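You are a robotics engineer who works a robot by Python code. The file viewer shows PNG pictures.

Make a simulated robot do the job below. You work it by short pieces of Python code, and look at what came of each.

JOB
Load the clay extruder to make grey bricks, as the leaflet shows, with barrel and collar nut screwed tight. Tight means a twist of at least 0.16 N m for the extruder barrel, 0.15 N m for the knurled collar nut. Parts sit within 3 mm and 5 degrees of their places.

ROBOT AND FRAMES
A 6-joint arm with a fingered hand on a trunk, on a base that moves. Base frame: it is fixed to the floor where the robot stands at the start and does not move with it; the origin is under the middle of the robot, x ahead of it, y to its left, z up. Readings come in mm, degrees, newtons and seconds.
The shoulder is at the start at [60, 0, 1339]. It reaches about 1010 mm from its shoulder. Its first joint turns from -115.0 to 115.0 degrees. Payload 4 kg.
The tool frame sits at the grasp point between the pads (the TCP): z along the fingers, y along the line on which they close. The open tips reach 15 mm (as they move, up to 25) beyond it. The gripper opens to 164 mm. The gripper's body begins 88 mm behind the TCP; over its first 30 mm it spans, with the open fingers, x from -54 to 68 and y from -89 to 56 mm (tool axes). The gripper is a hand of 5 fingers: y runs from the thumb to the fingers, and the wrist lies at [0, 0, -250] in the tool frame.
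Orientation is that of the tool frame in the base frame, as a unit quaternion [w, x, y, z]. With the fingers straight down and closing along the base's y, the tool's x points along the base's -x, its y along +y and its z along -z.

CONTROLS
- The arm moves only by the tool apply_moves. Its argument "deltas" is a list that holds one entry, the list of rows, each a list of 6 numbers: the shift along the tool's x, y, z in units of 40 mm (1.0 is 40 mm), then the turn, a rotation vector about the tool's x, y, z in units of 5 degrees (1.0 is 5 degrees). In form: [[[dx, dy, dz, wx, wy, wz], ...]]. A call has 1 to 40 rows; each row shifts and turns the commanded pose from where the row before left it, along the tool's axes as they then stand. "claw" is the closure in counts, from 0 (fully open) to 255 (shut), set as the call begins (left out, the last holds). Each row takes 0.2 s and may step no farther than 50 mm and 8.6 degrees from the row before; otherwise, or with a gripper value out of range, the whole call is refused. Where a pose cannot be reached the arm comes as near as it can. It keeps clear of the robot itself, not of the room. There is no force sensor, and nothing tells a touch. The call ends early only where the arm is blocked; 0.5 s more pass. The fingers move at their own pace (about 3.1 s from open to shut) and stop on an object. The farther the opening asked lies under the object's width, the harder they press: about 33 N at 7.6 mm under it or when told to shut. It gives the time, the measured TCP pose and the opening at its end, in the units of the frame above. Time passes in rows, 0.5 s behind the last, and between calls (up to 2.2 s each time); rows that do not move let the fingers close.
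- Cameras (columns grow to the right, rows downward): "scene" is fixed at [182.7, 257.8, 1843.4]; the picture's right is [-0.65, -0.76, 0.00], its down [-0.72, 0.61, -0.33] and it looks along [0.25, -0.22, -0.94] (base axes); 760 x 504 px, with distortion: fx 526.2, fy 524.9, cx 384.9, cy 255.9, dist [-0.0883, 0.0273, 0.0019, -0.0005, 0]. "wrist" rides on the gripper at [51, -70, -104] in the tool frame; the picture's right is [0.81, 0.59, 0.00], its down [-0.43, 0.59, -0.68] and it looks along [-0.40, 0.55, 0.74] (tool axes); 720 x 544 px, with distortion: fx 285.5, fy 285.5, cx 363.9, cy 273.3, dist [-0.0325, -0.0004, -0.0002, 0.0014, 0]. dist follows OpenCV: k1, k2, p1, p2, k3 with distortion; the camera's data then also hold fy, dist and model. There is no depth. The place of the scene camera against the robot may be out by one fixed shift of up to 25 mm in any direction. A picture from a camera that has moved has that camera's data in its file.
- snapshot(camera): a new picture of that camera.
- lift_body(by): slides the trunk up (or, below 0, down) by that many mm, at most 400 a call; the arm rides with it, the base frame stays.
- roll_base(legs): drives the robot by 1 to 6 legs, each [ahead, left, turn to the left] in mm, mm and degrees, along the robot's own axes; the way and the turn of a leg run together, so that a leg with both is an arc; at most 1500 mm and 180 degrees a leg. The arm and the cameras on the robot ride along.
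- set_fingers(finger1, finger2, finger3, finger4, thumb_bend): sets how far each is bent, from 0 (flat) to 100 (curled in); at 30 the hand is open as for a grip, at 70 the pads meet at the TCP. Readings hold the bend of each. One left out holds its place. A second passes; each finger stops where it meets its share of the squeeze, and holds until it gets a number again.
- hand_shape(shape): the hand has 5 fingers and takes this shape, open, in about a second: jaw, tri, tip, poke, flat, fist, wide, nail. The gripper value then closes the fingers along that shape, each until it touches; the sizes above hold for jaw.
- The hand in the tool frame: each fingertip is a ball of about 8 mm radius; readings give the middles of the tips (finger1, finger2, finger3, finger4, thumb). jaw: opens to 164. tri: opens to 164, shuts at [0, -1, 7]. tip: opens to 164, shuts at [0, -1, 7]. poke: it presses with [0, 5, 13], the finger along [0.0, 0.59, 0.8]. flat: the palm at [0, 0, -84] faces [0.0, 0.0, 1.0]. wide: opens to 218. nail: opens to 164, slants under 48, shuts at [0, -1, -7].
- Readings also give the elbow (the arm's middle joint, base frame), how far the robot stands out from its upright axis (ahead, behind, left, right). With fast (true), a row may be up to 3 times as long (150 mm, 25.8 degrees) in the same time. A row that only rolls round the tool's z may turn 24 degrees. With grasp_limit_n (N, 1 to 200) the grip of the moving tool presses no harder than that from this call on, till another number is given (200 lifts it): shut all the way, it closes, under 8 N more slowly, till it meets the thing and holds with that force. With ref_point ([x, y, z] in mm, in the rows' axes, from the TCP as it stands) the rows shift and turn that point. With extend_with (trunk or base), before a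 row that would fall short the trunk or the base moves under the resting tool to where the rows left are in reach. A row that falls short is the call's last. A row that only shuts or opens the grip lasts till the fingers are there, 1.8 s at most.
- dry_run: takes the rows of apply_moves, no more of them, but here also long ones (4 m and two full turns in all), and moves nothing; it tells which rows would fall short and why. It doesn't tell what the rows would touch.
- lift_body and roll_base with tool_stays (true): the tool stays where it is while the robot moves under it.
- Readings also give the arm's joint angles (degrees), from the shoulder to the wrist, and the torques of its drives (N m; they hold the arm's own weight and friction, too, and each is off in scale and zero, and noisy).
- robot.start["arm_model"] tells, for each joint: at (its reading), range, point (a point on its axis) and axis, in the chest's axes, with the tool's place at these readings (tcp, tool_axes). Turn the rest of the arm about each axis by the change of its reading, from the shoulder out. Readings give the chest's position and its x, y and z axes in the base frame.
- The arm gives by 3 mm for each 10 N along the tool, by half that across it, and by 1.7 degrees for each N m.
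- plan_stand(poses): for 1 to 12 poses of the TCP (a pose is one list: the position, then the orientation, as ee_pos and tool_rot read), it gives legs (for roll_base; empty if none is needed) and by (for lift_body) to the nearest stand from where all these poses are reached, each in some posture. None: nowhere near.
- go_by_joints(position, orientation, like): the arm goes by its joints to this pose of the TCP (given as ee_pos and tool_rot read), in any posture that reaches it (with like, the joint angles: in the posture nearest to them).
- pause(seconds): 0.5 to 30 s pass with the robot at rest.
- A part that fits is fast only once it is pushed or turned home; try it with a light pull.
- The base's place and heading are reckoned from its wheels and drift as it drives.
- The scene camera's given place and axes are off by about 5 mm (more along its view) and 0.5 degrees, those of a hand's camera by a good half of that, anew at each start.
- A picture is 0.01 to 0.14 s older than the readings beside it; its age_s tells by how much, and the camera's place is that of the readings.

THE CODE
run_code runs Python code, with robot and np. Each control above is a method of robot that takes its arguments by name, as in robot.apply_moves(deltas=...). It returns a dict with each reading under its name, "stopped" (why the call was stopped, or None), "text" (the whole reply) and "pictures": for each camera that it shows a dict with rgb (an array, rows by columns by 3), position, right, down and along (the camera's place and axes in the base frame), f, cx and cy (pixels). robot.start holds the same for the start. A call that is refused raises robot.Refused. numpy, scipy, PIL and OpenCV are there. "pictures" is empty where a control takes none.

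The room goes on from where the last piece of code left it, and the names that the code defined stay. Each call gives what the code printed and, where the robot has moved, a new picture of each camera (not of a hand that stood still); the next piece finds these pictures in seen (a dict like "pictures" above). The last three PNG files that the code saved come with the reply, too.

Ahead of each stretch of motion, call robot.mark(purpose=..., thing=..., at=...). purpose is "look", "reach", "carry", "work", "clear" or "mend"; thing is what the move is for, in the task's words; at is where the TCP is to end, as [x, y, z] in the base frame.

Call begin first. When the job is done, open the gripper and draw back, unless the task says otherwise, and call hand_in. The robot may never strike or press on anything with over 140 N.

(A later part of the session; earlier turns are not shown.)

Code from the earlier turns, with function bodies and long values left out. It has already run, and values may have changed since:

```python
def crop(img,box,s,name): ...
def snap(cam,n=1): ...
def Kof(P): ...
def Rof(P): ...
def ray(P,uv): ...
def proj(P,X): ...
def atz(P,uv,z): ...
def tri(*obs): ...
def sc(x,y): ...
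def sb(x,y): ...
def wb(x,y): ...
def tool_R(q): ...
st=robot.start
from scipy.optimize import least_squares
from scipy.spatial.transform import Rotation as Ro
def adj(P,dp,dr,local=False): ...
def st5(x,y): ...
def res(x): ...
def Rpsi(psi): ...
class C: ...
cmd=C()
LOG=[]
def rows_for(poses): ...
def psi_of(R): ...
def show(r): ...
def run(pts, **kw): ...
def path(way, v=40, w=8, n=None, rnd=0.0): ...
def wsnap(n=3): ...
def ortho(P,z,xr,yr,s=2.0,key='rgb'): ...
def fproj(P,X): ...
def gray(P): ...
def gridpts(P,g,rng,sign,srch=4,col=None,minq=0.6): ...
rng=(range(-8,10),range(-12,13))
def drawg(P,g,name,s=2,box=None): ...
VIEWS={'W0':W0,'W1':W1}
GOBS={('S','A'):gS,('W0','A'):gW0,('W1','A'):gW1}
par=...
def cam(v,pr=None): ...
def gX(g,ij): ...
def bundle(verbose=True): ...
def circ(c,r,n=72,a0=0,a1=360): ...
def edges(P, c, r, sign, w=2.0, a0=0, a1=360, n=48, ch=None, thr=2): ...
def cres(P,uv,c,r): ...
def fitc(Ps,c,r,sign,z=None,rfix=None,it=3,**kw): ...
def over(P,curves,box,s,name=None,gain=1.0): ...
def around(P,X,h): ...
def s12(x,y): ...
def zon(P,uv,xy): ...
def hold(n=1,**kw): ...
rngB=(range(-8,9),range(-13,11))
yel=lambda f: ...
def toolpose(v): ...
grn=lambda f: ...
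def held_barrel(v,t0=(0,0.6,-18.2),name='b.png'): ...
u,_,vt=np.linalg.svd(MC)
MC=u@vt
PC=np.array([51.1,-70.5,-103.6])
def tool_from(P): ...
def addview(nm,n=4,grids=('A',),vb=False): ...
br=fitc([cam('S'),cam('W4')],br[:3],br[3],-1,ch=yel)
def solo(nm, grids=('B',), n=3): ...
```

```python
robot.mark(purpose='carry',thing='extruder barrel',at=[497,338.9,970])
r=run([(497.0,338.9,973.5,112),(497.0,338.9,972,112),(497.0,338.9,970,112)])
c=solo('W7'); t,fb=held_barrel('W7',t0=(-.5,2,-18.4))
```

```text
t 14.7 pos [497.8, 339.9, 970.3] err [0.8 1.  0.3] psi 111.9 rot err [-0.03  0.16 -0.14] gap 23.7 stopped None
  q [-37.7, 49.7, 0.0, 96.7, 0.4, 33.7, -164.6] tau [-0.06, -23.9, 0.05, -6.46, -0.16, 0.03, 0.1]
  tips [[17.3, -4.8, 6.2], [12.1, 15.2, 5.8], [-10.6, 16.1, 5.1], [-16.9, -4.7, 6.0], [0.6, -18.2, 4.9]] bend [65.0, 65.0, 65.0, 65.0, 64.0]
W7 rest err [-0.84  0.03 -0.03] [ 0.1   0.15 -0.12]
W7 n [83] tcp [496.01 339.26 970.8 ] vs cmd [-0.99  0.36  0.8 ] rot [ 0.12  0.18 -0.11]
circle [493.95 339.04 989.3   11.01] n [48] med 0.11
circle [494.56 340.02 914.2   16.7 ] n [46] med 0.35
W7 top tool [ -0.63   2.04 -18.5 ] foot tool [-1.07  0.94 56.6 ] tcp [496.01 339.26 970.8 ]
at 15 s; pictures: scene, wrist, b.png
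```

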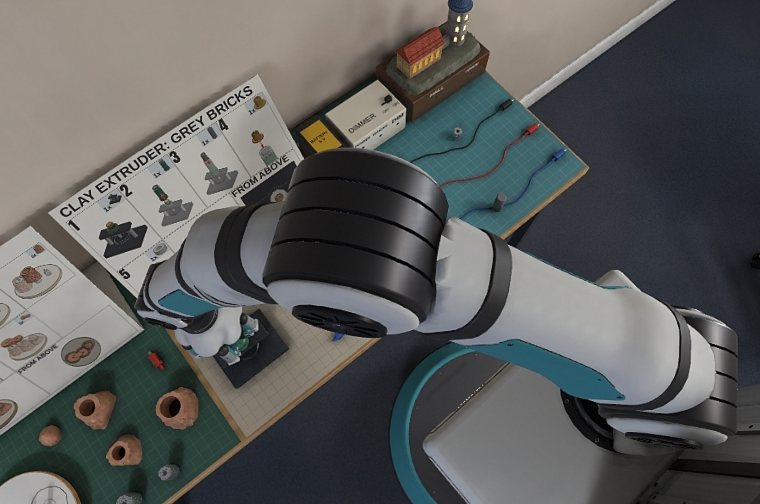

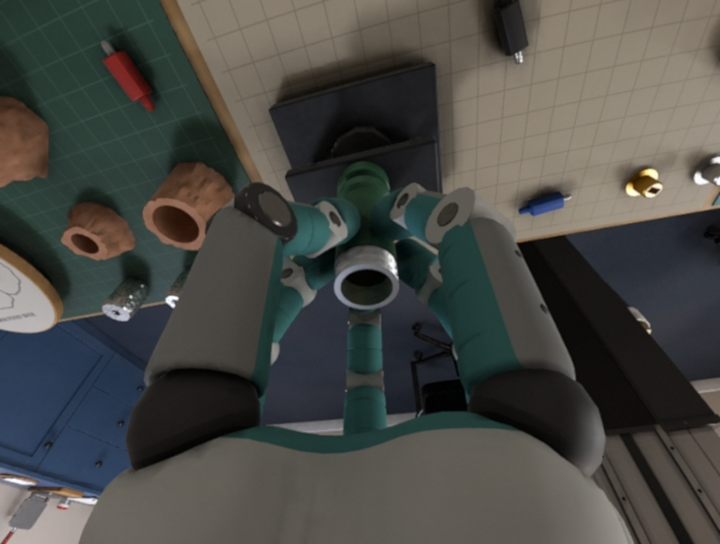

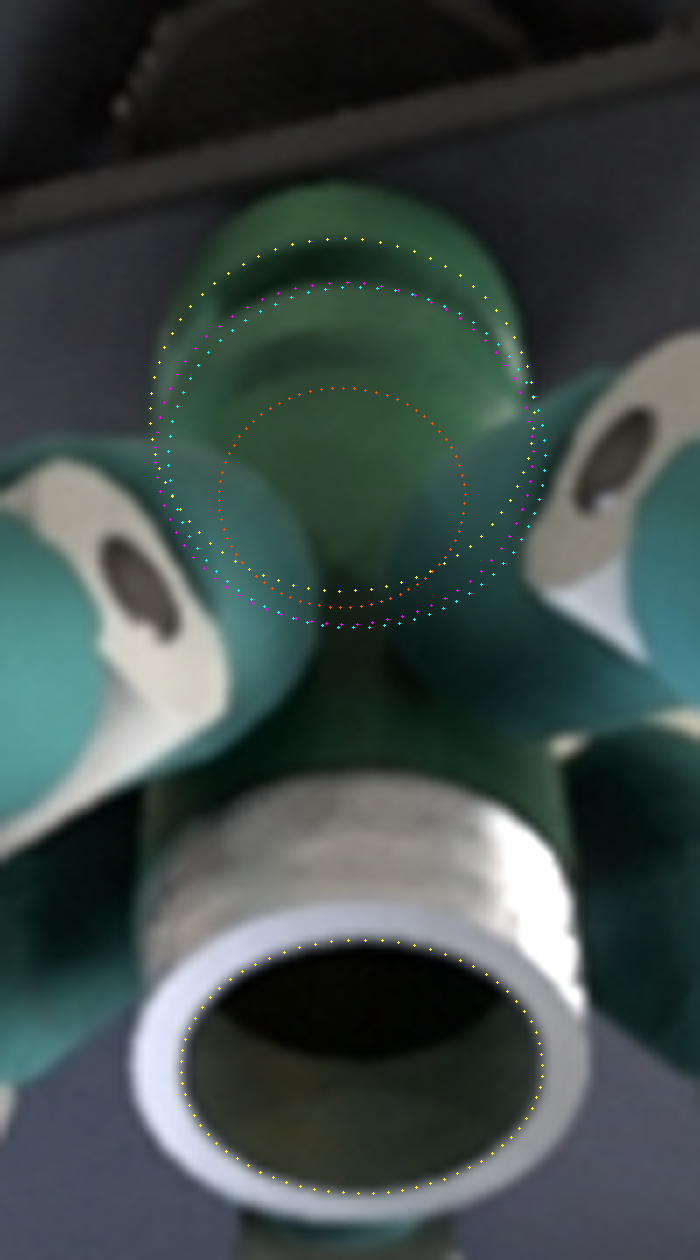

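```python
robot.mark(purpose='carry',thing='extruder barrel',at=[497,338.9,966])
r=run([(497.0,338.9,968,112),(497.0,338.9,966,112)])
c=solo('W8'); t,fb=held_barrel('W8',t0=(-.5,2,-18.4))
```

```text
t 15.4 pos [496.9, 340.1, 967.2] err [-0.1  1.2  1.2] psi 111.9 rot err [ 0.06  0.1  -0.14] gap 23.6 stopped None
  q [-37.7, 50.2, 0.0, 96.3, 0.4, 33.4, -164.5] tau [0.04, -23.81, 0.22, -5.05, -0.42, 0.21, 0.13]
  tips [[17.3, -4.8, 6.2], [12.1, 15.2, 5.8], [-10.6, 16.1, 5.1], [-18.0, -5.3, 6.5], [0.6, -18.2, 4.9]] bend [65.0, 65.0, 65.0, 65.0, 64.0]
W8 rest err [0.3  1.38 1.1 ] [-0.04  0.08 -0.13]
W8 n [82] tcp [496.44 340.08 967.31] vs cmd [-0.56  1.18  1.31] rot [ 0.09  0.13 -0.12]
circle [494.47 340.35 985.76  11.01] n [48] med 0.1
circle [494.74 340.36 910.66  16.7 ] n [48] med 0.42
W8 top tool [ -1.03   1.75 -18.44] foot tool [-0.76  1.38 56.65] tcp [496.44 340.08 967.31]
at 15 s; pictures: scene, wrist, b.png
```

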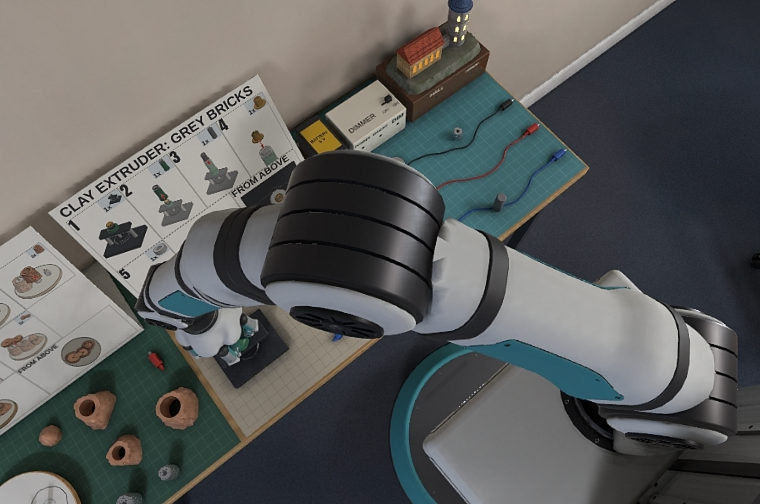

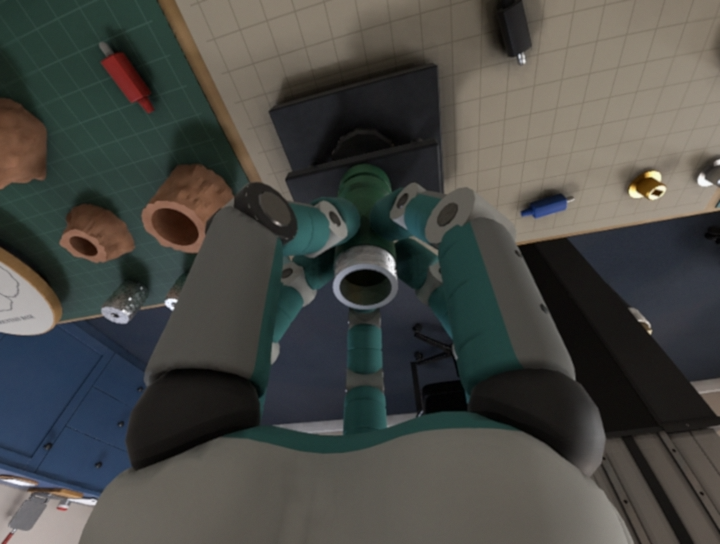

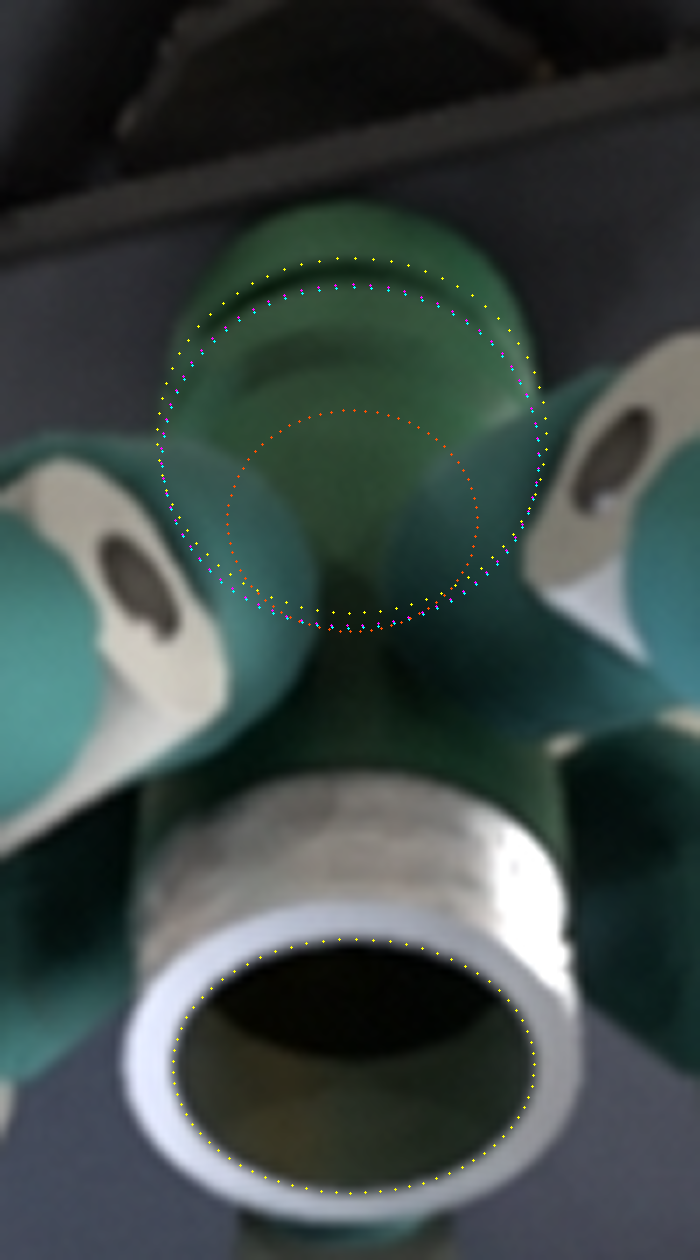

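```python
def screw(axis,off,dpsi,dz,step=8.4,**kw):
    n=int(np.ceil(abs(dpsi)/step)); pts=[]; psi0=cmd.psi; z0=cmd.p[2]
    e0=cmd.p[:2]-(np.array(axis)-(Rpsi(psi0)@np.r_[off,0])[:2])
    for k in range(1,n+1):
        ps=psi0+dpsi*k/n; xy=np.array(axis)-(Rpsi(ps)@np.r_[off,0])[:2]+e0*max(0,1-k/4)
        pts.append((xy[0],xy[1],z0+dz*k/n,ps))
    return run(pts,**kw)
AX=(495.5,339.2)
robot.mark(purpose='work',thing='extruder barrel',at=[495.5,340,965])
r=screw(AX,(-0.4,1.4),-117,-0.9)
c=solo('W9'); bundle(); t,fb=held_barrel('W9',t0=(-1,1.75,-18.4))
```

```text
t 18.6 pos [496.0, 339.9, 966.2] err [1.  2.1 1.1] psi -5.2 rot err [ 0.1  -0.23 -0.16] gap 23.6 stopped None
  q [-37.8, 49.9, 0.0, 97.0, -0.1, 32.7, -46.9] tau [-1.3, -21.79, -0.02, -3.1, 0.06, 0.8, 0.13]
  tips [[17.3, -4.8, 6.2], [12.1, 15.2, 5.8], [-10.6, 16.1, 5.1], [-18.0, -5.3, 6.5], [0.6, -18.2, 4.9]] bend [65.0, 65.0, 65.0, 65.0, 64.0]
W9 rest err [0.87 1.11 1.78] [-0.04 -0.22 -0.26]
W9 n [69] tcp [493.86 339.09 966.69] vs cmd [-1.12  1.25  1.59] rot [-0.06 -0.19 -0.15]
S [ 12.26 -15.09  -0.74   0.09   0.26   0.24] +- [0.97 0.94 1.39 0.05 0.05 0.05]
M [ 0.38  1.12  0.6  -0.12  0.15 -0.19] +- [0.35 1.   1.02 0.04 0.05 0.05]
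A [ 500.38 -256.03  820.18   -1.33   20.01   19.99] +- [0.41 0.34 1.39 0.05 0.   0.  ]
W0 [-0.24  0.34 -0.52 -0.07  0.02 -0.  ] +- [0.37 0.36 0.3  0.06 0.06 0.04]
W1 [ 0.47  0.17  0.11 -0.04 -0.05  0.04] +- [0.3  0.27 0.25 0.05 0.05 0.04]
W2 [ 0.25 -0.05 -0.22 -0.    0.08 -0.02] +- [0.29 0.26 0.24 0.04 0.05 0.04]
W3 [ 0.16  0.01 -0.22 -0.    0.08 -0.03] +- [0.29 0.26 0.24 0.04 0.04 0.04]
B [492.17 244.32 819.99  -1.34  20.    20.02] +- [0.29 0.31 1.42 0.05 0.02 0.01]
W4 [ 0.22 -0.01 -0.75 -0.01  0.02 -0.03] +- [0.33 0.3  0.25 0.05 0.07 0.04]
W5 [ 0.09 -0.59  1.19 -0.03  0.03 -0.03] +- [0.31 0.29 0.24 0.05 0.07 0.04]
W6 [ 0.31  0.45 -0.07  0.07 -0.   -0.06] +- [0.3  0.29 0.24 0.05 0.06 0.04]
W7 [ 0.06  0.16  0.71 -0.01  0.02 -0.  ] +- [0.3  0.29 0.24 0.05 0.06 0.04]
W8 [-0.64 -0.36  0.08  0.1   0.05 -0.01] +- [0.3  0.29 0.24 0.05 0.06 0.04]
W9 [-0.28 -0.11 -0.29 -0.01  0.04  0.1 ] +- [0.55 0.37 0.23 0.06 0.07 0.04]
{('S', 'A'): (250, 0.04), ('W0', 'A'): (187, 0.04), ('W1', 'A'): (113, 0.05), ('W2', 'A'): (81, 0.05), ('W3', 'A'): (80, 0.04), ('S', 'B'): (213, 0.03), ('W4', 'B'): (98, 0.05), ('W5', 'B'): (75, 0.03), ('W6', 'B'): (84, 0.03), ('W7', 'B'): (83, 0.03), ('W8', 'B'): (82, 0.02), ('W9', 'B'): (69, 0.05)} 116.19153250138181
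circle [495.93 339.95 985.21  11.01] n [47] med 0.1
circle [496.26 339.56 910.11  16.7 ] n [48] med 0.29
W9 top tool [ -0.32   1.13 -18.62] foot tool [-0.43  0.81 56.48] tcp [495.57 338.83 966.59]
at 19 s; pictures: scene, wrist, b.png
```

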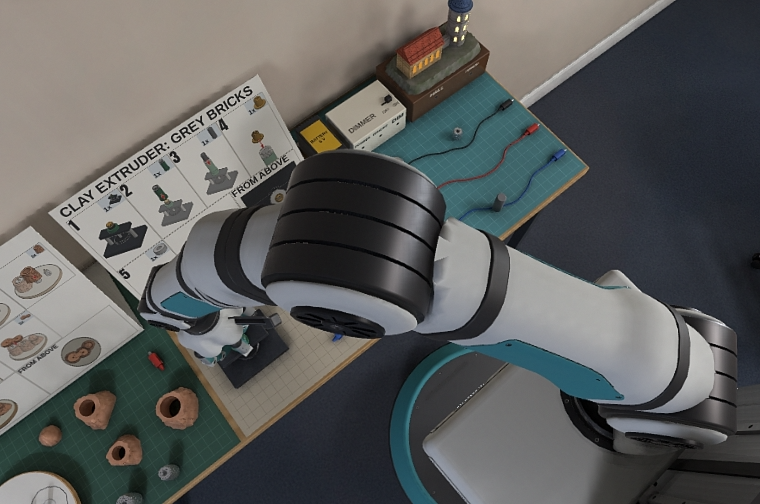

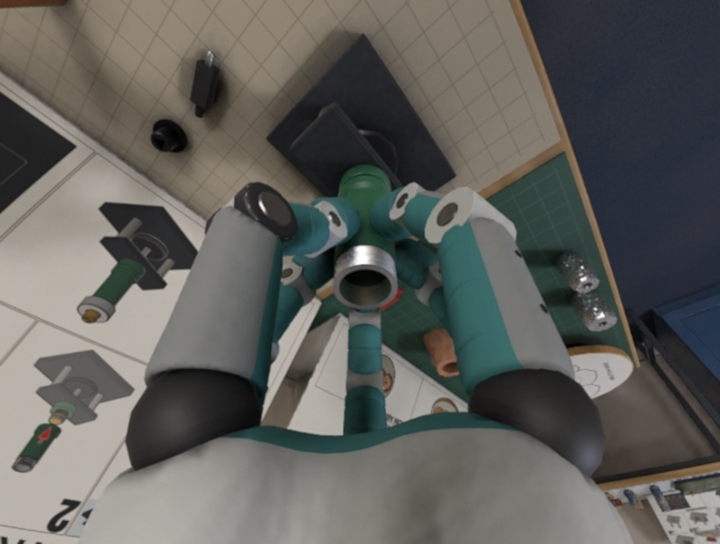

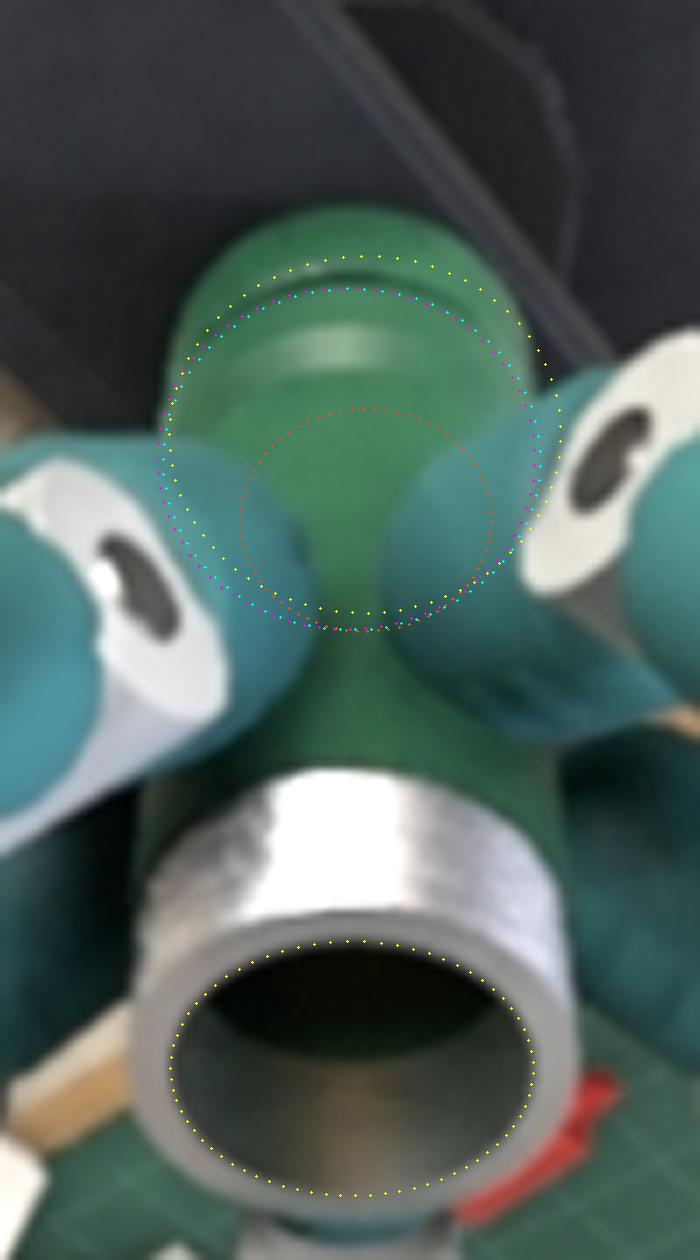

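```python
br=fitc([cam('S'),cam('W4')],br[:3],br[3],-1,ch=yel)
t,fb=held_barrel('W8',t0=(-.4,1.1,-18.6))
r=screw((495.9,339.0),(-0.3,1.1),-106,-0.3)
c=solo('W10'); t,fb=held_barrel('W10',t0=(-.4,1.1,-18.6))
```

```text
circle [495.55 339.55 920.65  10.6 ] n [48, 48] med 0.1
circle [495.43 339.71 985.51  11.01] n [48] med 0.1
circle [495.7  339.7  910.42  16.7 ] n [48] med 0.39
W8 top tool [ -0.29   1.25 -18.33] foot tool [-4.000e-02  8.800e-01  5.677e+01] tcp [496.66 339.93 967.18]
t 21.6 pos [494.4, 340.2, 965.0] err [-0.6  0.5  0.2] psi -111.3 rot err [-0.28 -0.19 -0.28] gap 23.7 stopped None
  q [-38.2, 50.1, 0.0, 96.7, -0.5, 33.0, 59.9] tau [-4.69, -21.72, 0.03, -3.86, 0.85, 0.64, 0.15]
  tips [[17.3, -4.8, 6.2], [10.4, 16.0, 6.2], [-10.6, 16.1, 5.1], [-18.0, -5.3, 6.5], [0.6, -18.2, 4.9]] bend [65.0, 65.0, 65.0, 65.0, 64.0]
W10 rest err [0.33 0.6  1.17] [-0.24 -0.2  -0.27]
W10 n [54] tcp [494.68 340.47 966.02] vs cmd [-0.3   0.8   1.22] rot [-0.25 -0.19 -0.28]
circle [495.73 339.95 984.88  11.01] n [48] med 0.0
circle [496.92 341.14 909.78  16.7 ] n [33] med 0.84
W10 top tool [ -0.15   1.26 -18.85] foot tool [ 1.6   1.58 56.24] tcp [494.68 340.47 966.02]
at 22 s; pictures: scene, wrist, b.png
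```

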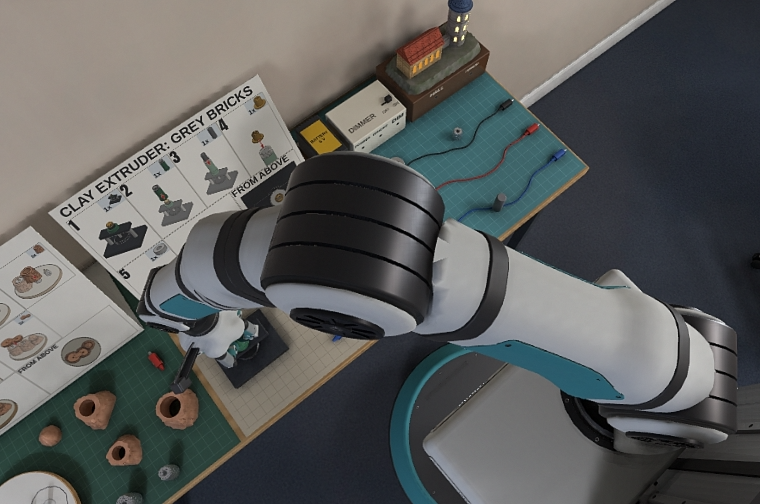

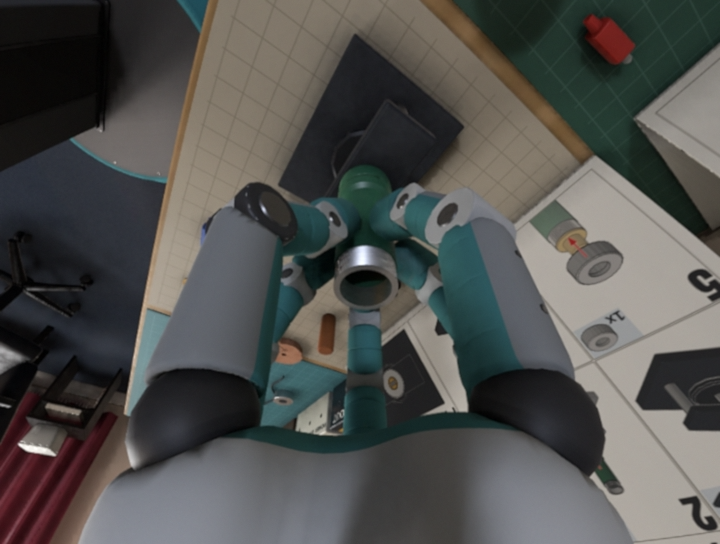

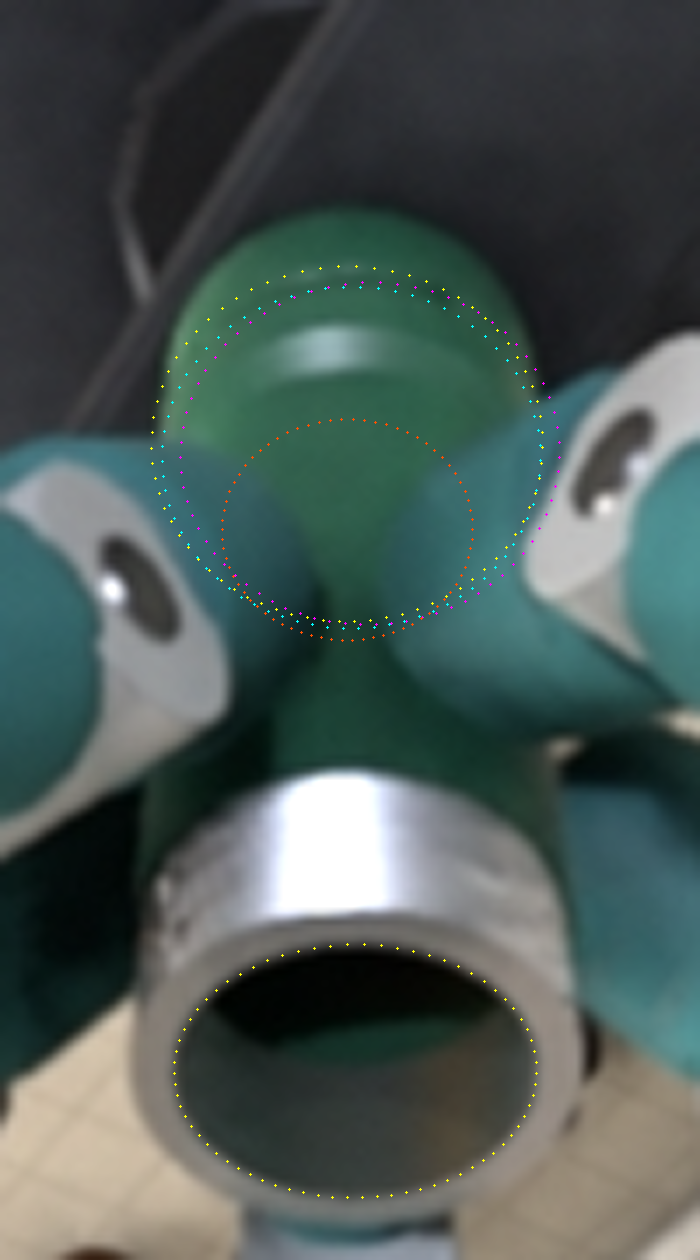

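```python
AM=st['arm_model']
def jac(q):
    pts=[np.array(a,float) for a in AM['point']]; ax=[np.array(a,float) for a in AM['axis']]; tcp=np.array(AM['tcp'],float)
    for i in range(7):
        if i==2: continue
        Rm=Ro.from_rotvec(ax[i]/np.linalg.norm(ax[i])*np.radians(q[i]-AM['at'][i])).as_matrix()
        for j in range(i+1,7): pts[j]=pts[i]+Rm@(pts[j]-pts[i]); ax[j]=Rm@ax[j]
        tcp=pts[i]+Rm@(tcp-pts[i])
    return np.array([np.cross(ax[i],(tcp-pts[i])/1000) for i in range(7)])
TAU0=np.array([0,-24.0,0,-6.0,-0.18,0.05,0.09])
def force(r,tau0=None):
    J=jac(r['joint angles']); d=np.array(r['joint torques'])-(TAU0 if tau0 is None else tau0); idx=[0,1,3,4,5]; w=1/np.array([0.4,0.5,0.4,0.12,0.1])
    F=np.linalg.lstsq(J[idx]*w[:,None],d[idx]*w,rcond=None)[0]; print('  hand pushes with',F.round(1),'N; tau7',r['joint torques'][6]); return F
for l in LOG[-5:]: force(l)
r=screw((496.8,338.3),(-0.3,1.1),-106,-0.2); force(r)
c=solo('W11'); t,fb=held_barrel('W11',t0=(-.2,1.2,-18.8))
```

```text
hand pushes with [-0.1 -0.3 -0.2] N; tau7 0.11
  hand pushes with [0.1 0.2 0.1] N; tau7 0.1
  hand pushes with [-0.2 -1.1 -0.3] N; tau7 0.13
  hand pushes with [-3.8 -0.3 -2.5] N; tau7 0.13
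  hand pushes with [-6.9  4.9 -2.6] N; tau7 0.15
t 24.7 pos [497.1, 339.6, 965.7] err [-0.6  0.6  1.1] psi 142.7 rot err [ 0.15  0.07 -0.34] gap 23.6 stopped None
  q [-37.7, 50.4, 0.0, 96.3, 0.4, 33.2, 164.6] tau [2.15, -23.58, 0.21, -6.51, -0.78, -0.24, 0.16]
  tips [[17.3, -4.8, 6.2], [11.5, 15.1, 6.1], [-12.6, 14.8, 5.7], [-18.1, -5.4, 5.8], [-0.6, -17.8, 5.5]] bend [65.0, 65.0, 65.0, 65.0, 64.0]
  hand pushes with [ 3.5 -2.5 -1.3] N; tau7 0.16
W11 rest err [-1.56  0.64  1.85] [ 0.15  0.14 -0.36]
W11 n [75] tcp [496.69 340.07 965.75] vs cmd [-1.01  1.07  1.15] rot [ 0.22  0.08 -0.33]
circle [495.91 339.57 984.36  11.01] n [48] med 0.1
circle [495.69 340.99 909.26  16.7 ] n [42] med 0.76
W11 top tool [ -0.38   0.83 -18.61] foot tool [-1.15 -0.   56.49] tcp [496.69 340.07 965.75]
at 25 s; pictures: scene, wrist, b.png
```

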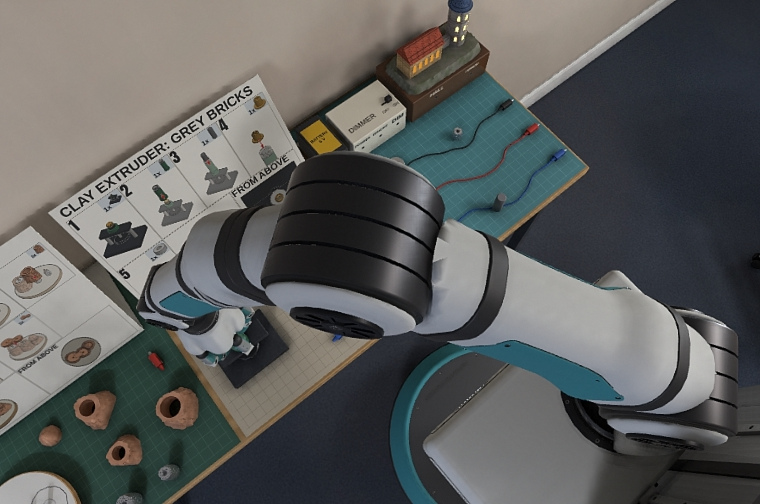

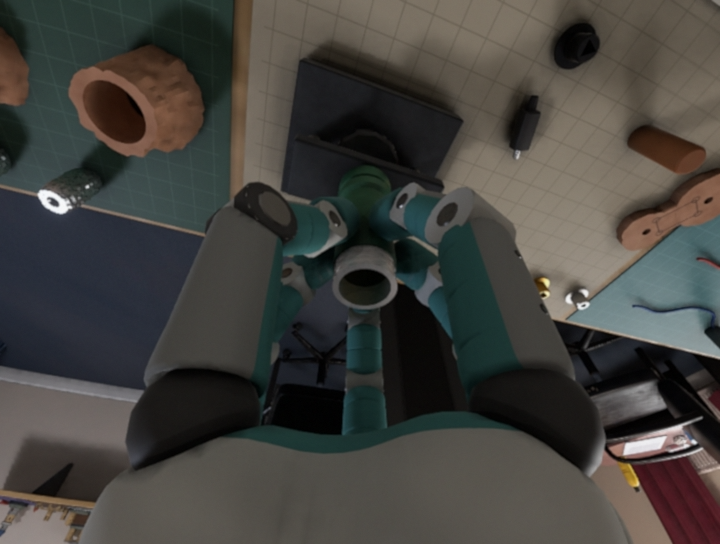

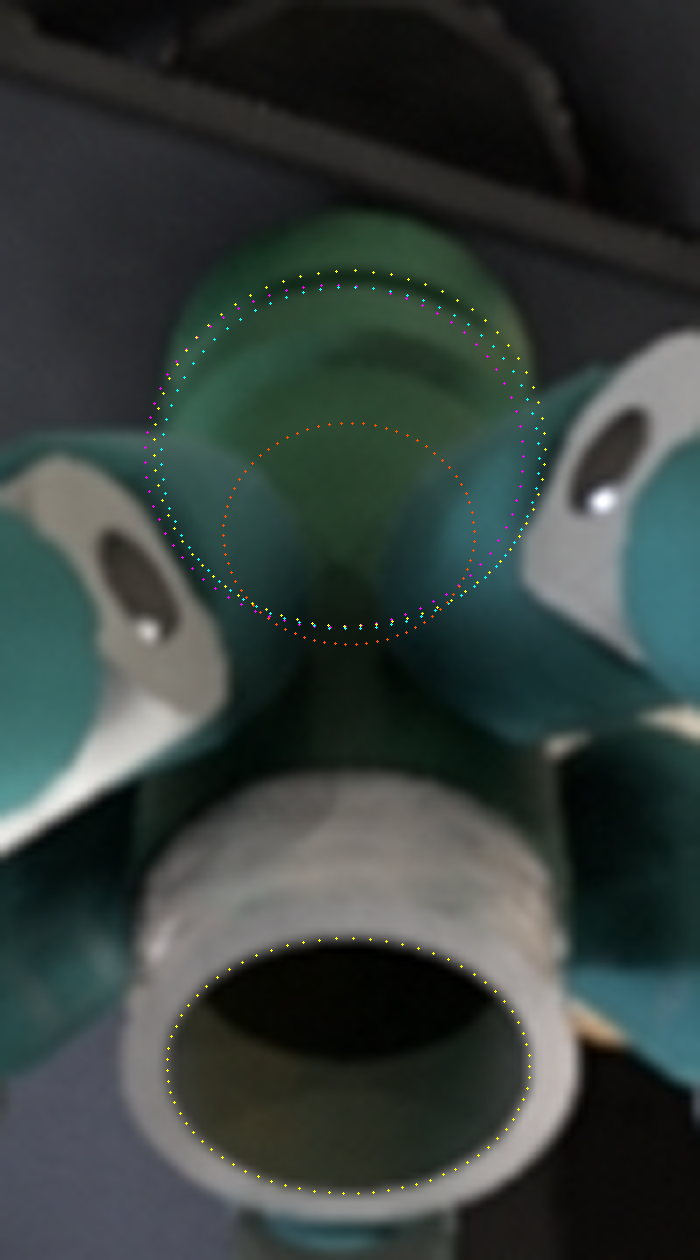

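```python
def unwind(psi_to,claw,to=None):
    n=int(np.ceil(abs(psi_to-cmd.psi)/23.5)); p=cmd.p.copy(); pts=[(*p,cmd.psi)]
    pts+=[(*p,cmd.psi+(psi_to-cmd.psi)*k/n) for k in range(1,n+1)]
    if to is not None: pts.append((*to,psi_to))
    return run(pts,claw=claw)
robot.mark(purpose='work',thing='extruder barrel',at=[496.4,338.5,964.6])
r=unwind(112,186,to=(496.6,338.5,964.6)); force(r)
c=solo('W12'); t,fb=held_barrel('W12',t0=(0,0.5,-18.8))
```

```text
t 29.4 pos [496.8, 339.2, 965.4] err [0.2 0.7 0.8] psi 112.2 rot err [-0.28  0.19  0.17] gap 45.8 stopped None
  q [-37.8, 50.4, 0.0, 96.3, 0.1, 33.3, -164.4] tau [0.43, -23.7, 0.04, -6.28, -0.22, 0.08, 0.13]
  tips [[29.2, -10.0, 5.9], [17.9, 25.0, 6.4], [-17.9, 24.8, 6.4], [-29.7, -9.7, 6.3], [0.0, -30.6, 6.7]] bend [59.0, 59.0, 59.0, 59.0, 59.0]
  hand pushes with [ 0.4 -0.5 -0.1] N; tau7 0.13
W12 rest err [-0.37  1.89  0.82] [-0.16  0.12  0.13]
W12 n [73] tcp [495.83 339.83 965.26] vs cmd [-0.77  1.33  0.66] rot [-0.05  0.05  0.14]
circle [495.55 339.68 984.26  11.01] n [48] med 0.1
circle [495.56 339.82 909.16  16.7 ] n [33] med 0.16
W12 top tool [  0.04   0.34 -18.99] foot tool [-0.12  0.19 56.11] tcp [495.83 339.83 965.26]
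at 29 s; pictures: scene, wrist, b.png
```

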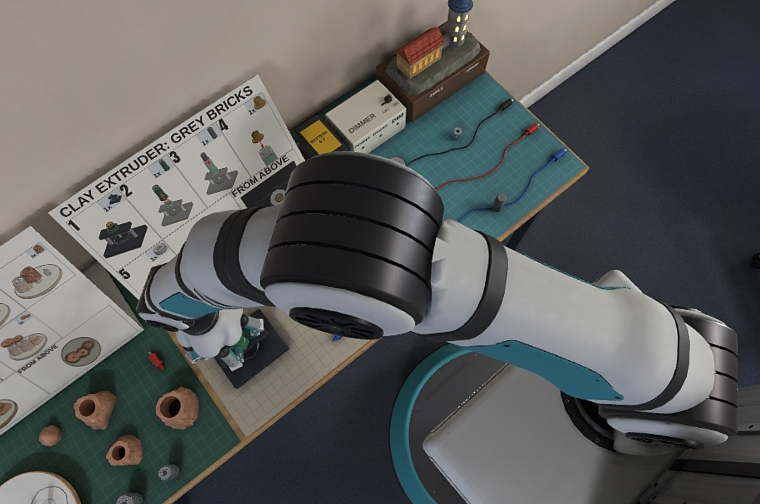

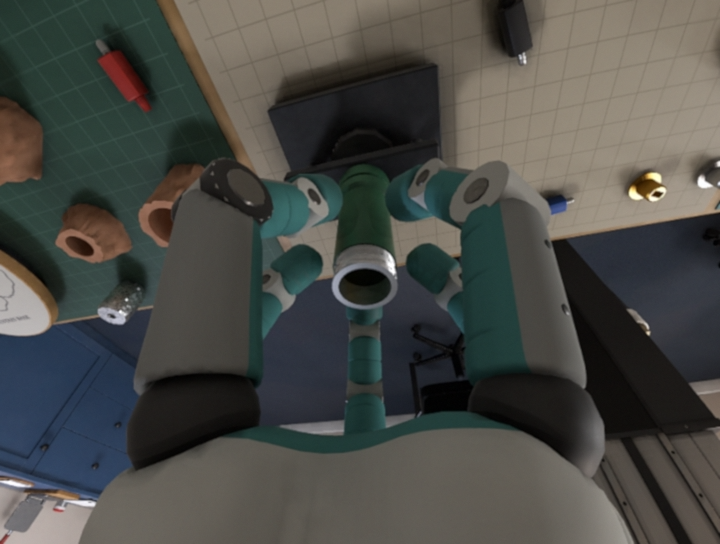

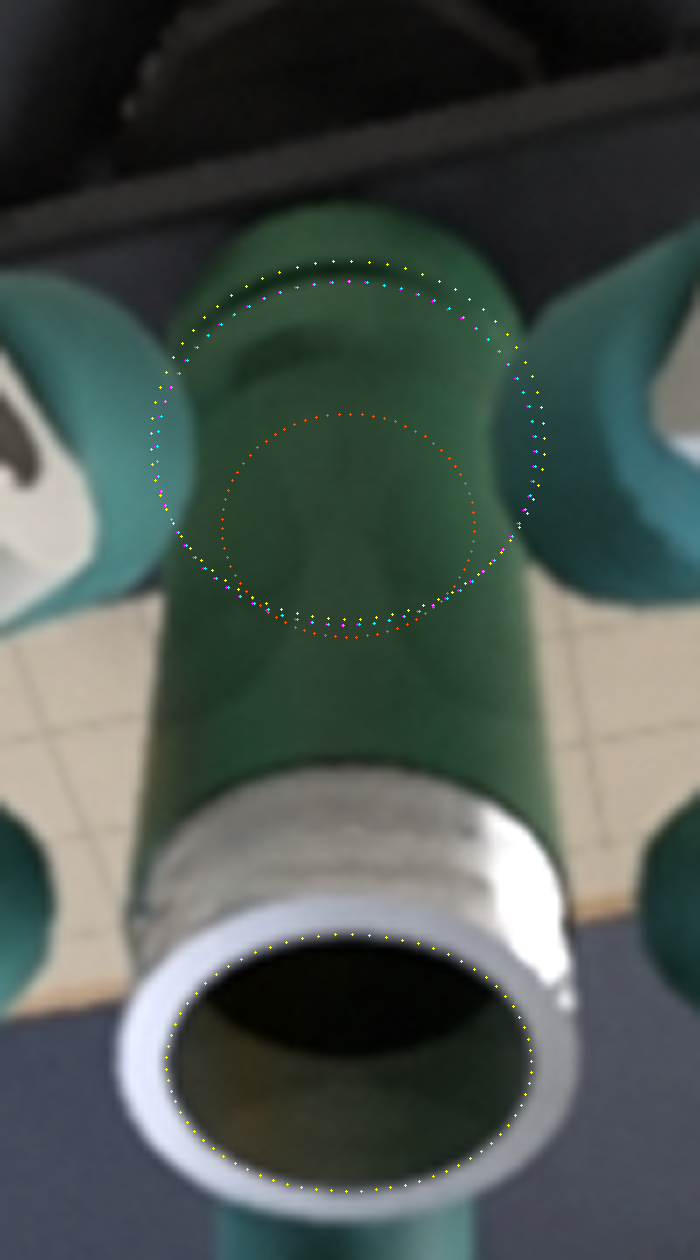

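```python
import io,contextlib
def quiet(fn,*a,**k):
    with contextlib.redirect_stdout(io.StringIO()): return fn(*a,**k)
def tighten(axis,off,psi_end,pitch,step=25,lim=0.25):
    while cmd.psi-psi_end>3:
        d=min(step,cmd.psi-psi_end)
        r=quiet(screw,axis,off,-d,-pitch*d/360)
        F=quiet(force,r); R=tool_R(r['tool_rot'])
        print('psi %.0f q7 %.1f tau7 %.2f yawerr %.2f z %.1f gap %.1f'%(cmd.psi,r['joint angles'][6],r['joint torques'][6],np.degrees(Ro.from_matrix(R@cmd.R.T).as_rotvec())[2],r['ee_pos'][2],r['finger_gap']),F.round(1),r['stopped'])
        if r['joint torques'][6]>lim or r['stopped']: break
    return r
r=hold(1,claw=255); force(r)
r=tighten((496.4,338.4),(0,0.2),-217,1.4)
c=solo('W13'); t,fb=held_barrel('W13',t0=(0,0.5,-18.8))
```

```text
t 30.9 pos [497.1, 340.8, 965.5] err [0.5 2.3 0.9] psi 111.9 rot err [-0.13  0.22 -0.08] gap 24.8 stopped None
  q [-37.8, 50.5, 0.0, 96.2, 0.1, 33.3, -164.1] tau [-0.11, -24.3, -0.09, -6.02, -0.23, 0.21, 0.17]
  tips [[17.9, -5.8, 6.1], [12.3, 16.5, 6.2], [-11.9, 16.0, 6.3], [-18.0, -6.1, 6.6], [-0.5, -18.2, 5.3]] bend [65.0, 65.0, 65.0, 65.0, 64.0]
  hand pushes with [-0.5 -0.4  1.1] N; tau7 0.17
psi 87 q7 -139.4 tau7 0.13 yawerr -0.08 z 965.2 gap 24.6 [-1.7 -1.4  2.5] None
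psi 62 q7 -114.3 tau7 0.15 yawerr -0.15 z 964.2 gap 24.6 [-4.  -0.   2.8] None
psi 37 q7 -89.5 tau7 0.17 yawerr -0.02 z 964.2 gap 24.6 [-2.4 -1.9  5.5] None
psi 12 q7 -64.4 tau7 0.14 yawerr -0.07 z 964.1 gap 24.6 [-3.2  2.6  5.4] None
psi -13 q7 -39.5 tau7 0.17 yawerr -0.21 z 963.2 gap 24.6 [0.2 1.2 5.3] None
psi -38 q7 -14.1 tau7 0.11 yawerr -0.17 z 963.0 gap 24.8 [2.1 2.2 6.4] None
psi -63 q7 10.4 tau7 0.12 yawerr 0.07 z 964.4 gap 24.8 [2.4 2.5 5.2] None
psi -88 q7 35.6 tau7 0.20 yawerr -0.22 z 964.3 gap 24.6 [1.1 1.4 5.2] None
psi -113 q7 60.7 tau7 0.17 yawerr -0.00 z 964.0 gap 24.6 [ 4.2 -1.9  5.1] None
psi -138 q7 85.4 tau7 0.20 yawerr 0.20 z 963.9 gap 24.6 [ 3.2 -3.7  6.1] None
psi -163 q7 110.6 tau7 0.08 yawerr -0.09 z 963.0 gap 24.6 [ 2.4 -3.2  6.9] None
psi -188 q7 135.6 tau7 0.16 yawerr -0.15 z 962.9 gap 24.6 [ 1.9 -4.4  6.4] None
psi -213 q7 160.6 tau7 0.19 yawerr -0.24 z 962.6 gap 24.6 [-0.3 -3.2  8.8] None
psi -217 q7 164.5 tau7 0.15 yawerr -0.09 z 962.5 gap 24.6 [ 1.1 -4.1  5.9] None
W13 rest err [0.12 1.57 0.48] [ 0.16  0.05 -0.06]
W13 n [75] tcp [496.63 340.72 963.  ] vs cmd [ 0.11  2.16 -0.32] rot [ 0.17  0.09 -0.08]
circle [495.86 339.53 983.01  11.01] n [48] med 0.1
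circle [495.27 341.52 907.92  16.7 ] n [30] med 0.79
W13 top tool [  0.05   1.38 -20.02] foot tool [-1.4   0.26 55.09] tcp [496.63 340.72 963.  ]
at 44 s; pictures: scene, wrist, b.png
```

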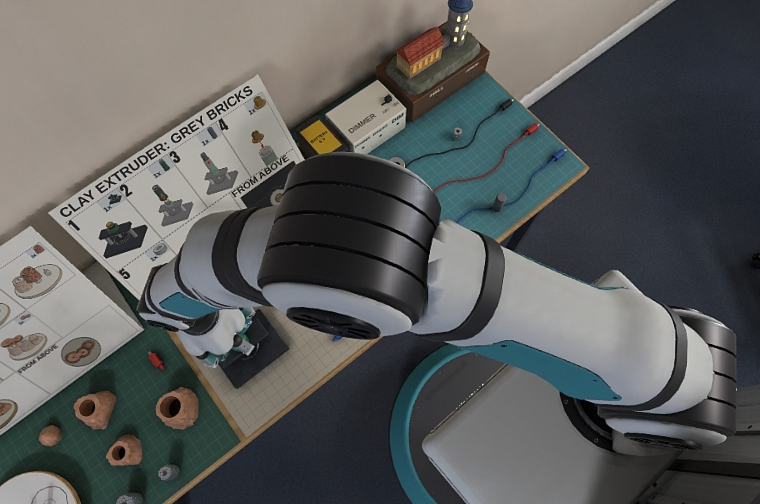

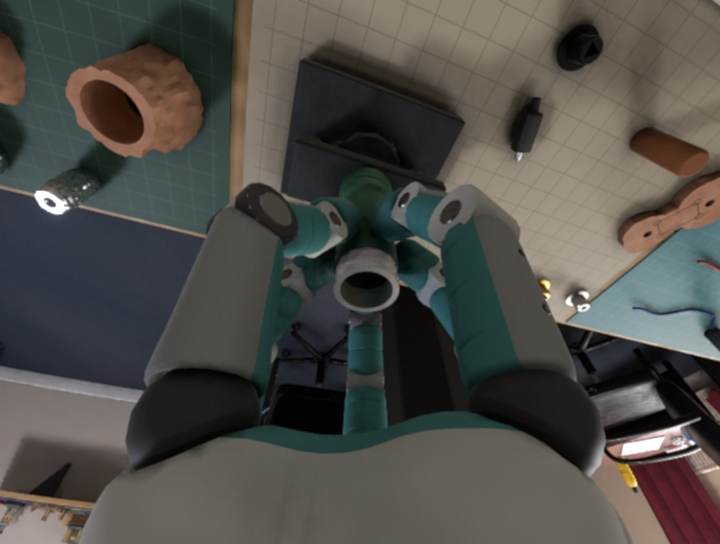

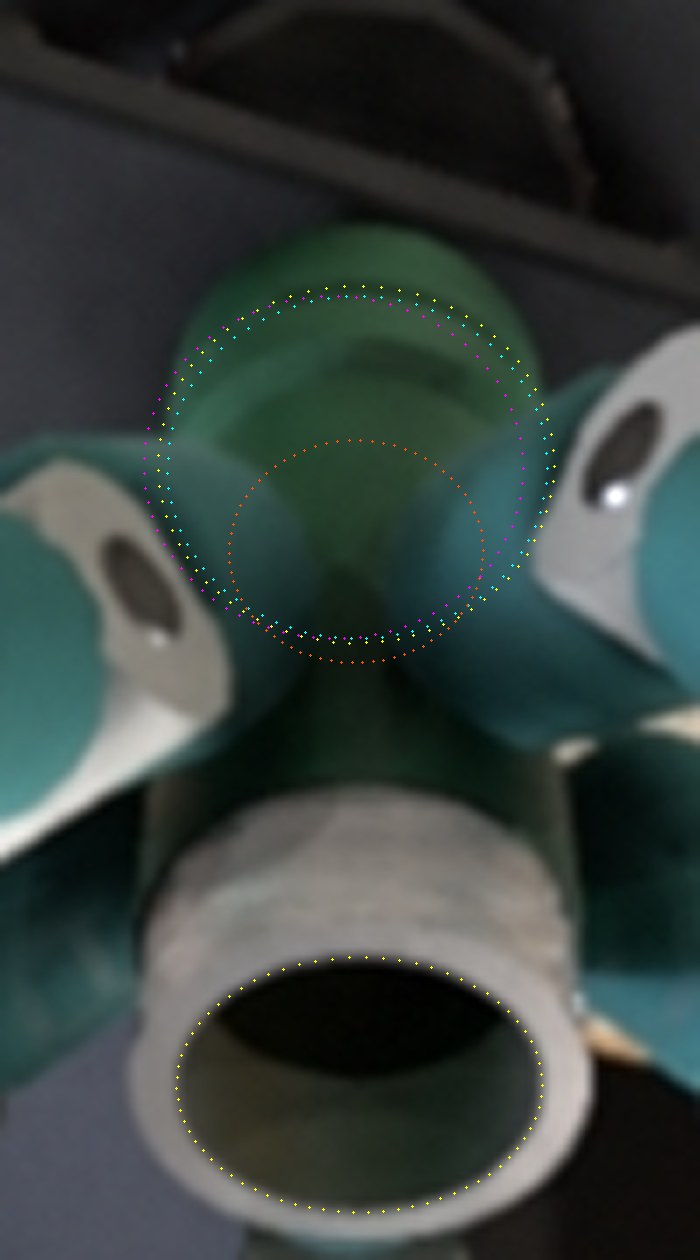

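```python
robot.mark(purpose='work',thing='extruder barrel',at=[496.4,338.5,962])
r=unwind(112,188,to=(496.8,338.3,963.3))
r=hold(1,claw=255); force(r)
cmdz=cmd.p[2]
r=screw((496.4,338.4),(0,0.2),-25,-1.6); force(r)
if r['joint torques'][6]<0.25: r=tighten((496.4,338.4),(0,0.2),-217,1.5)
c=solo('W14'); t,fb=held_barrel('W14',t0=(0,1,-20))
```

```text
t 48.5 pos [497.0, 339.8, 966.1] err [0.2 1.5 2.8] psi 112.3 rot err [-0.19  0.13  0.33] gap 43.4 stopped None
  q [-37.7, 50.3, 0.0, 96.4, 0.2, 33.1, -164.7] tau [-0.69, -24.12, 0.12, -5.81, -0.2, 0.07, 0.12]
  tips [[27.9, -8.8, 7.0], [16.6, 24.4, 7.1], [-17.3, 23.7, 7.1], [-28.6, -9.3, 5.5], [0.3, -30.5, 6.8]] bend [60.0, 59.0, 59.0, 59.0, 59.0]
t 49.8 pos [496.0, 339.0, 964.6] err [-0.8  0.7  1.3] psi 112.0 rot err [-0.03  0.16  0.02] gap 23.7 stopped None
  q [-37.7, 50.4, 0.0, 96.4, 0.2, 33.1, -164.6] tau [-0.69, -24.29, 0.12, -6.12, -0.22, -0.01, 0.17]
  tips [[17.1, -5.8, 6.0], [10.6, 15.3, 5.5], [-12.1, 15.9, 5.8], [-19.0, -6.1, 5.5], [-0.3, -18.5, 6.5]] bend [65.0, 65.0, 64.0, 64.0, 64.0]
  hand pushes with [-0.2  0.6  0.3] N; tau7 0.17
t 50.9 pos [498.7, 339.9, 964.2] err [2.  1.6 2.5] psi 87.2 rot err [-0.07  0.25  0.25] gap 24.4 stopped None
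  q [-37.6, 50.5, 0.0, 96.3, 0.4, 33.3, -140.0] tau [-0.43, -23.56, 0.1, -5.54, 0.04, 0.16, 0.15]
  tips [[17.1, -5.8, 6.0], [10.6, 15.3, 5.5], [-12.1, 15.9, 5.8], [-19.0, -6.1, 5.5], [0.1, -17.7, 5.7]] bend [66.0, 65.0, 64.0, 65.0, 64.0]
  hand pushes with [-1.   0.6 -0.6] N; tau7 0.15
psi 62 q7 -114.7 tau7 0.14 yawerr 0.42 z 964.1 gap 24.2 [-0.1  1.7 -0.9] None
psi 37 q7 -89.7 tau7 0.15 yawerr -0.02 z 964.0 gap 24.3 [ 0.6  2.  -0.3] None
psi 12 q7 -65.0 tau7 0.15 yawerr 0.40 z 963.8 gap 24.3 [1.5 1.5 0.1] None
psi -13 q7 -39.8 tau7 0.16 yawerr 0.26 z 963.1 gap 24.4 [ 4.4 -1.5 -0.6] None
psi -38 q7 -14.9 tau7 0.07 yawerr 0.33 z 963.5 gap 24.2 [ 3.8 -2.1  2.3] None
psi -63 q7 10.7 tau7 0.15 yawerr 0.33 z 963.5 gap 24.2 [ 6.1 -5.2  2. ] None
psi -88 q7 35.2 tau7 0.17 yawerr 0.43 z 962.7 gap 24.4 [ 5.  -5.7  2.2] None
psi -113 q7 60.5 tau7 0.15 yawerr 0.32 z 962.7 gap 24.4 [ 2.  -3.4  2.3] None
psi -138 q7 85.5 tau7 0.12 yawerr 0.20 z 963.3 gap 24.4 [ 2.5 -3.1  2.1] None
psi -163 q7 110.2 tau7 0.19 yawerr 0.36 z 963.2 gap 24.4 [ 1.3 -4.5  3.3] None
psi -188 q7 135.1 tau7 0.15 yawerr 0.43 z 963.1 gap 24.7 [-0.8 -1.9  3.3] None
psi -213 q7 160.3 tau7 0.13 yawerr 0.12 z 963.0 gap 24.1 [-0.7 -0.5  2.6] None
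psi -217 q7 164.2 tau7 0.15 yawerr 0.38 z 962.9 gap 24.2 [-3.4  4.3  2.3] None
W14 rest err [0.45 0.87 3.16] [0.05 0.28 0.28]
W14 n [75] tcp [497.36 339.67 962.86] vs cmd [0.84 1.11 2.43] rot [0.07 0.28 0.18]
circle [495.76 339.62 981.56  11.01] n [48] med 0.01
circle [499.91 340.8  906.46  16.7 ] n [48] med 0.18
W14 top tool [ -1.33   1.03 -18.69] foot tool [ 1.63 -2.54 56.39] tcp [497.36 339.67 962.86]
at 64 s; pictures: scene, wrist, b.png
```

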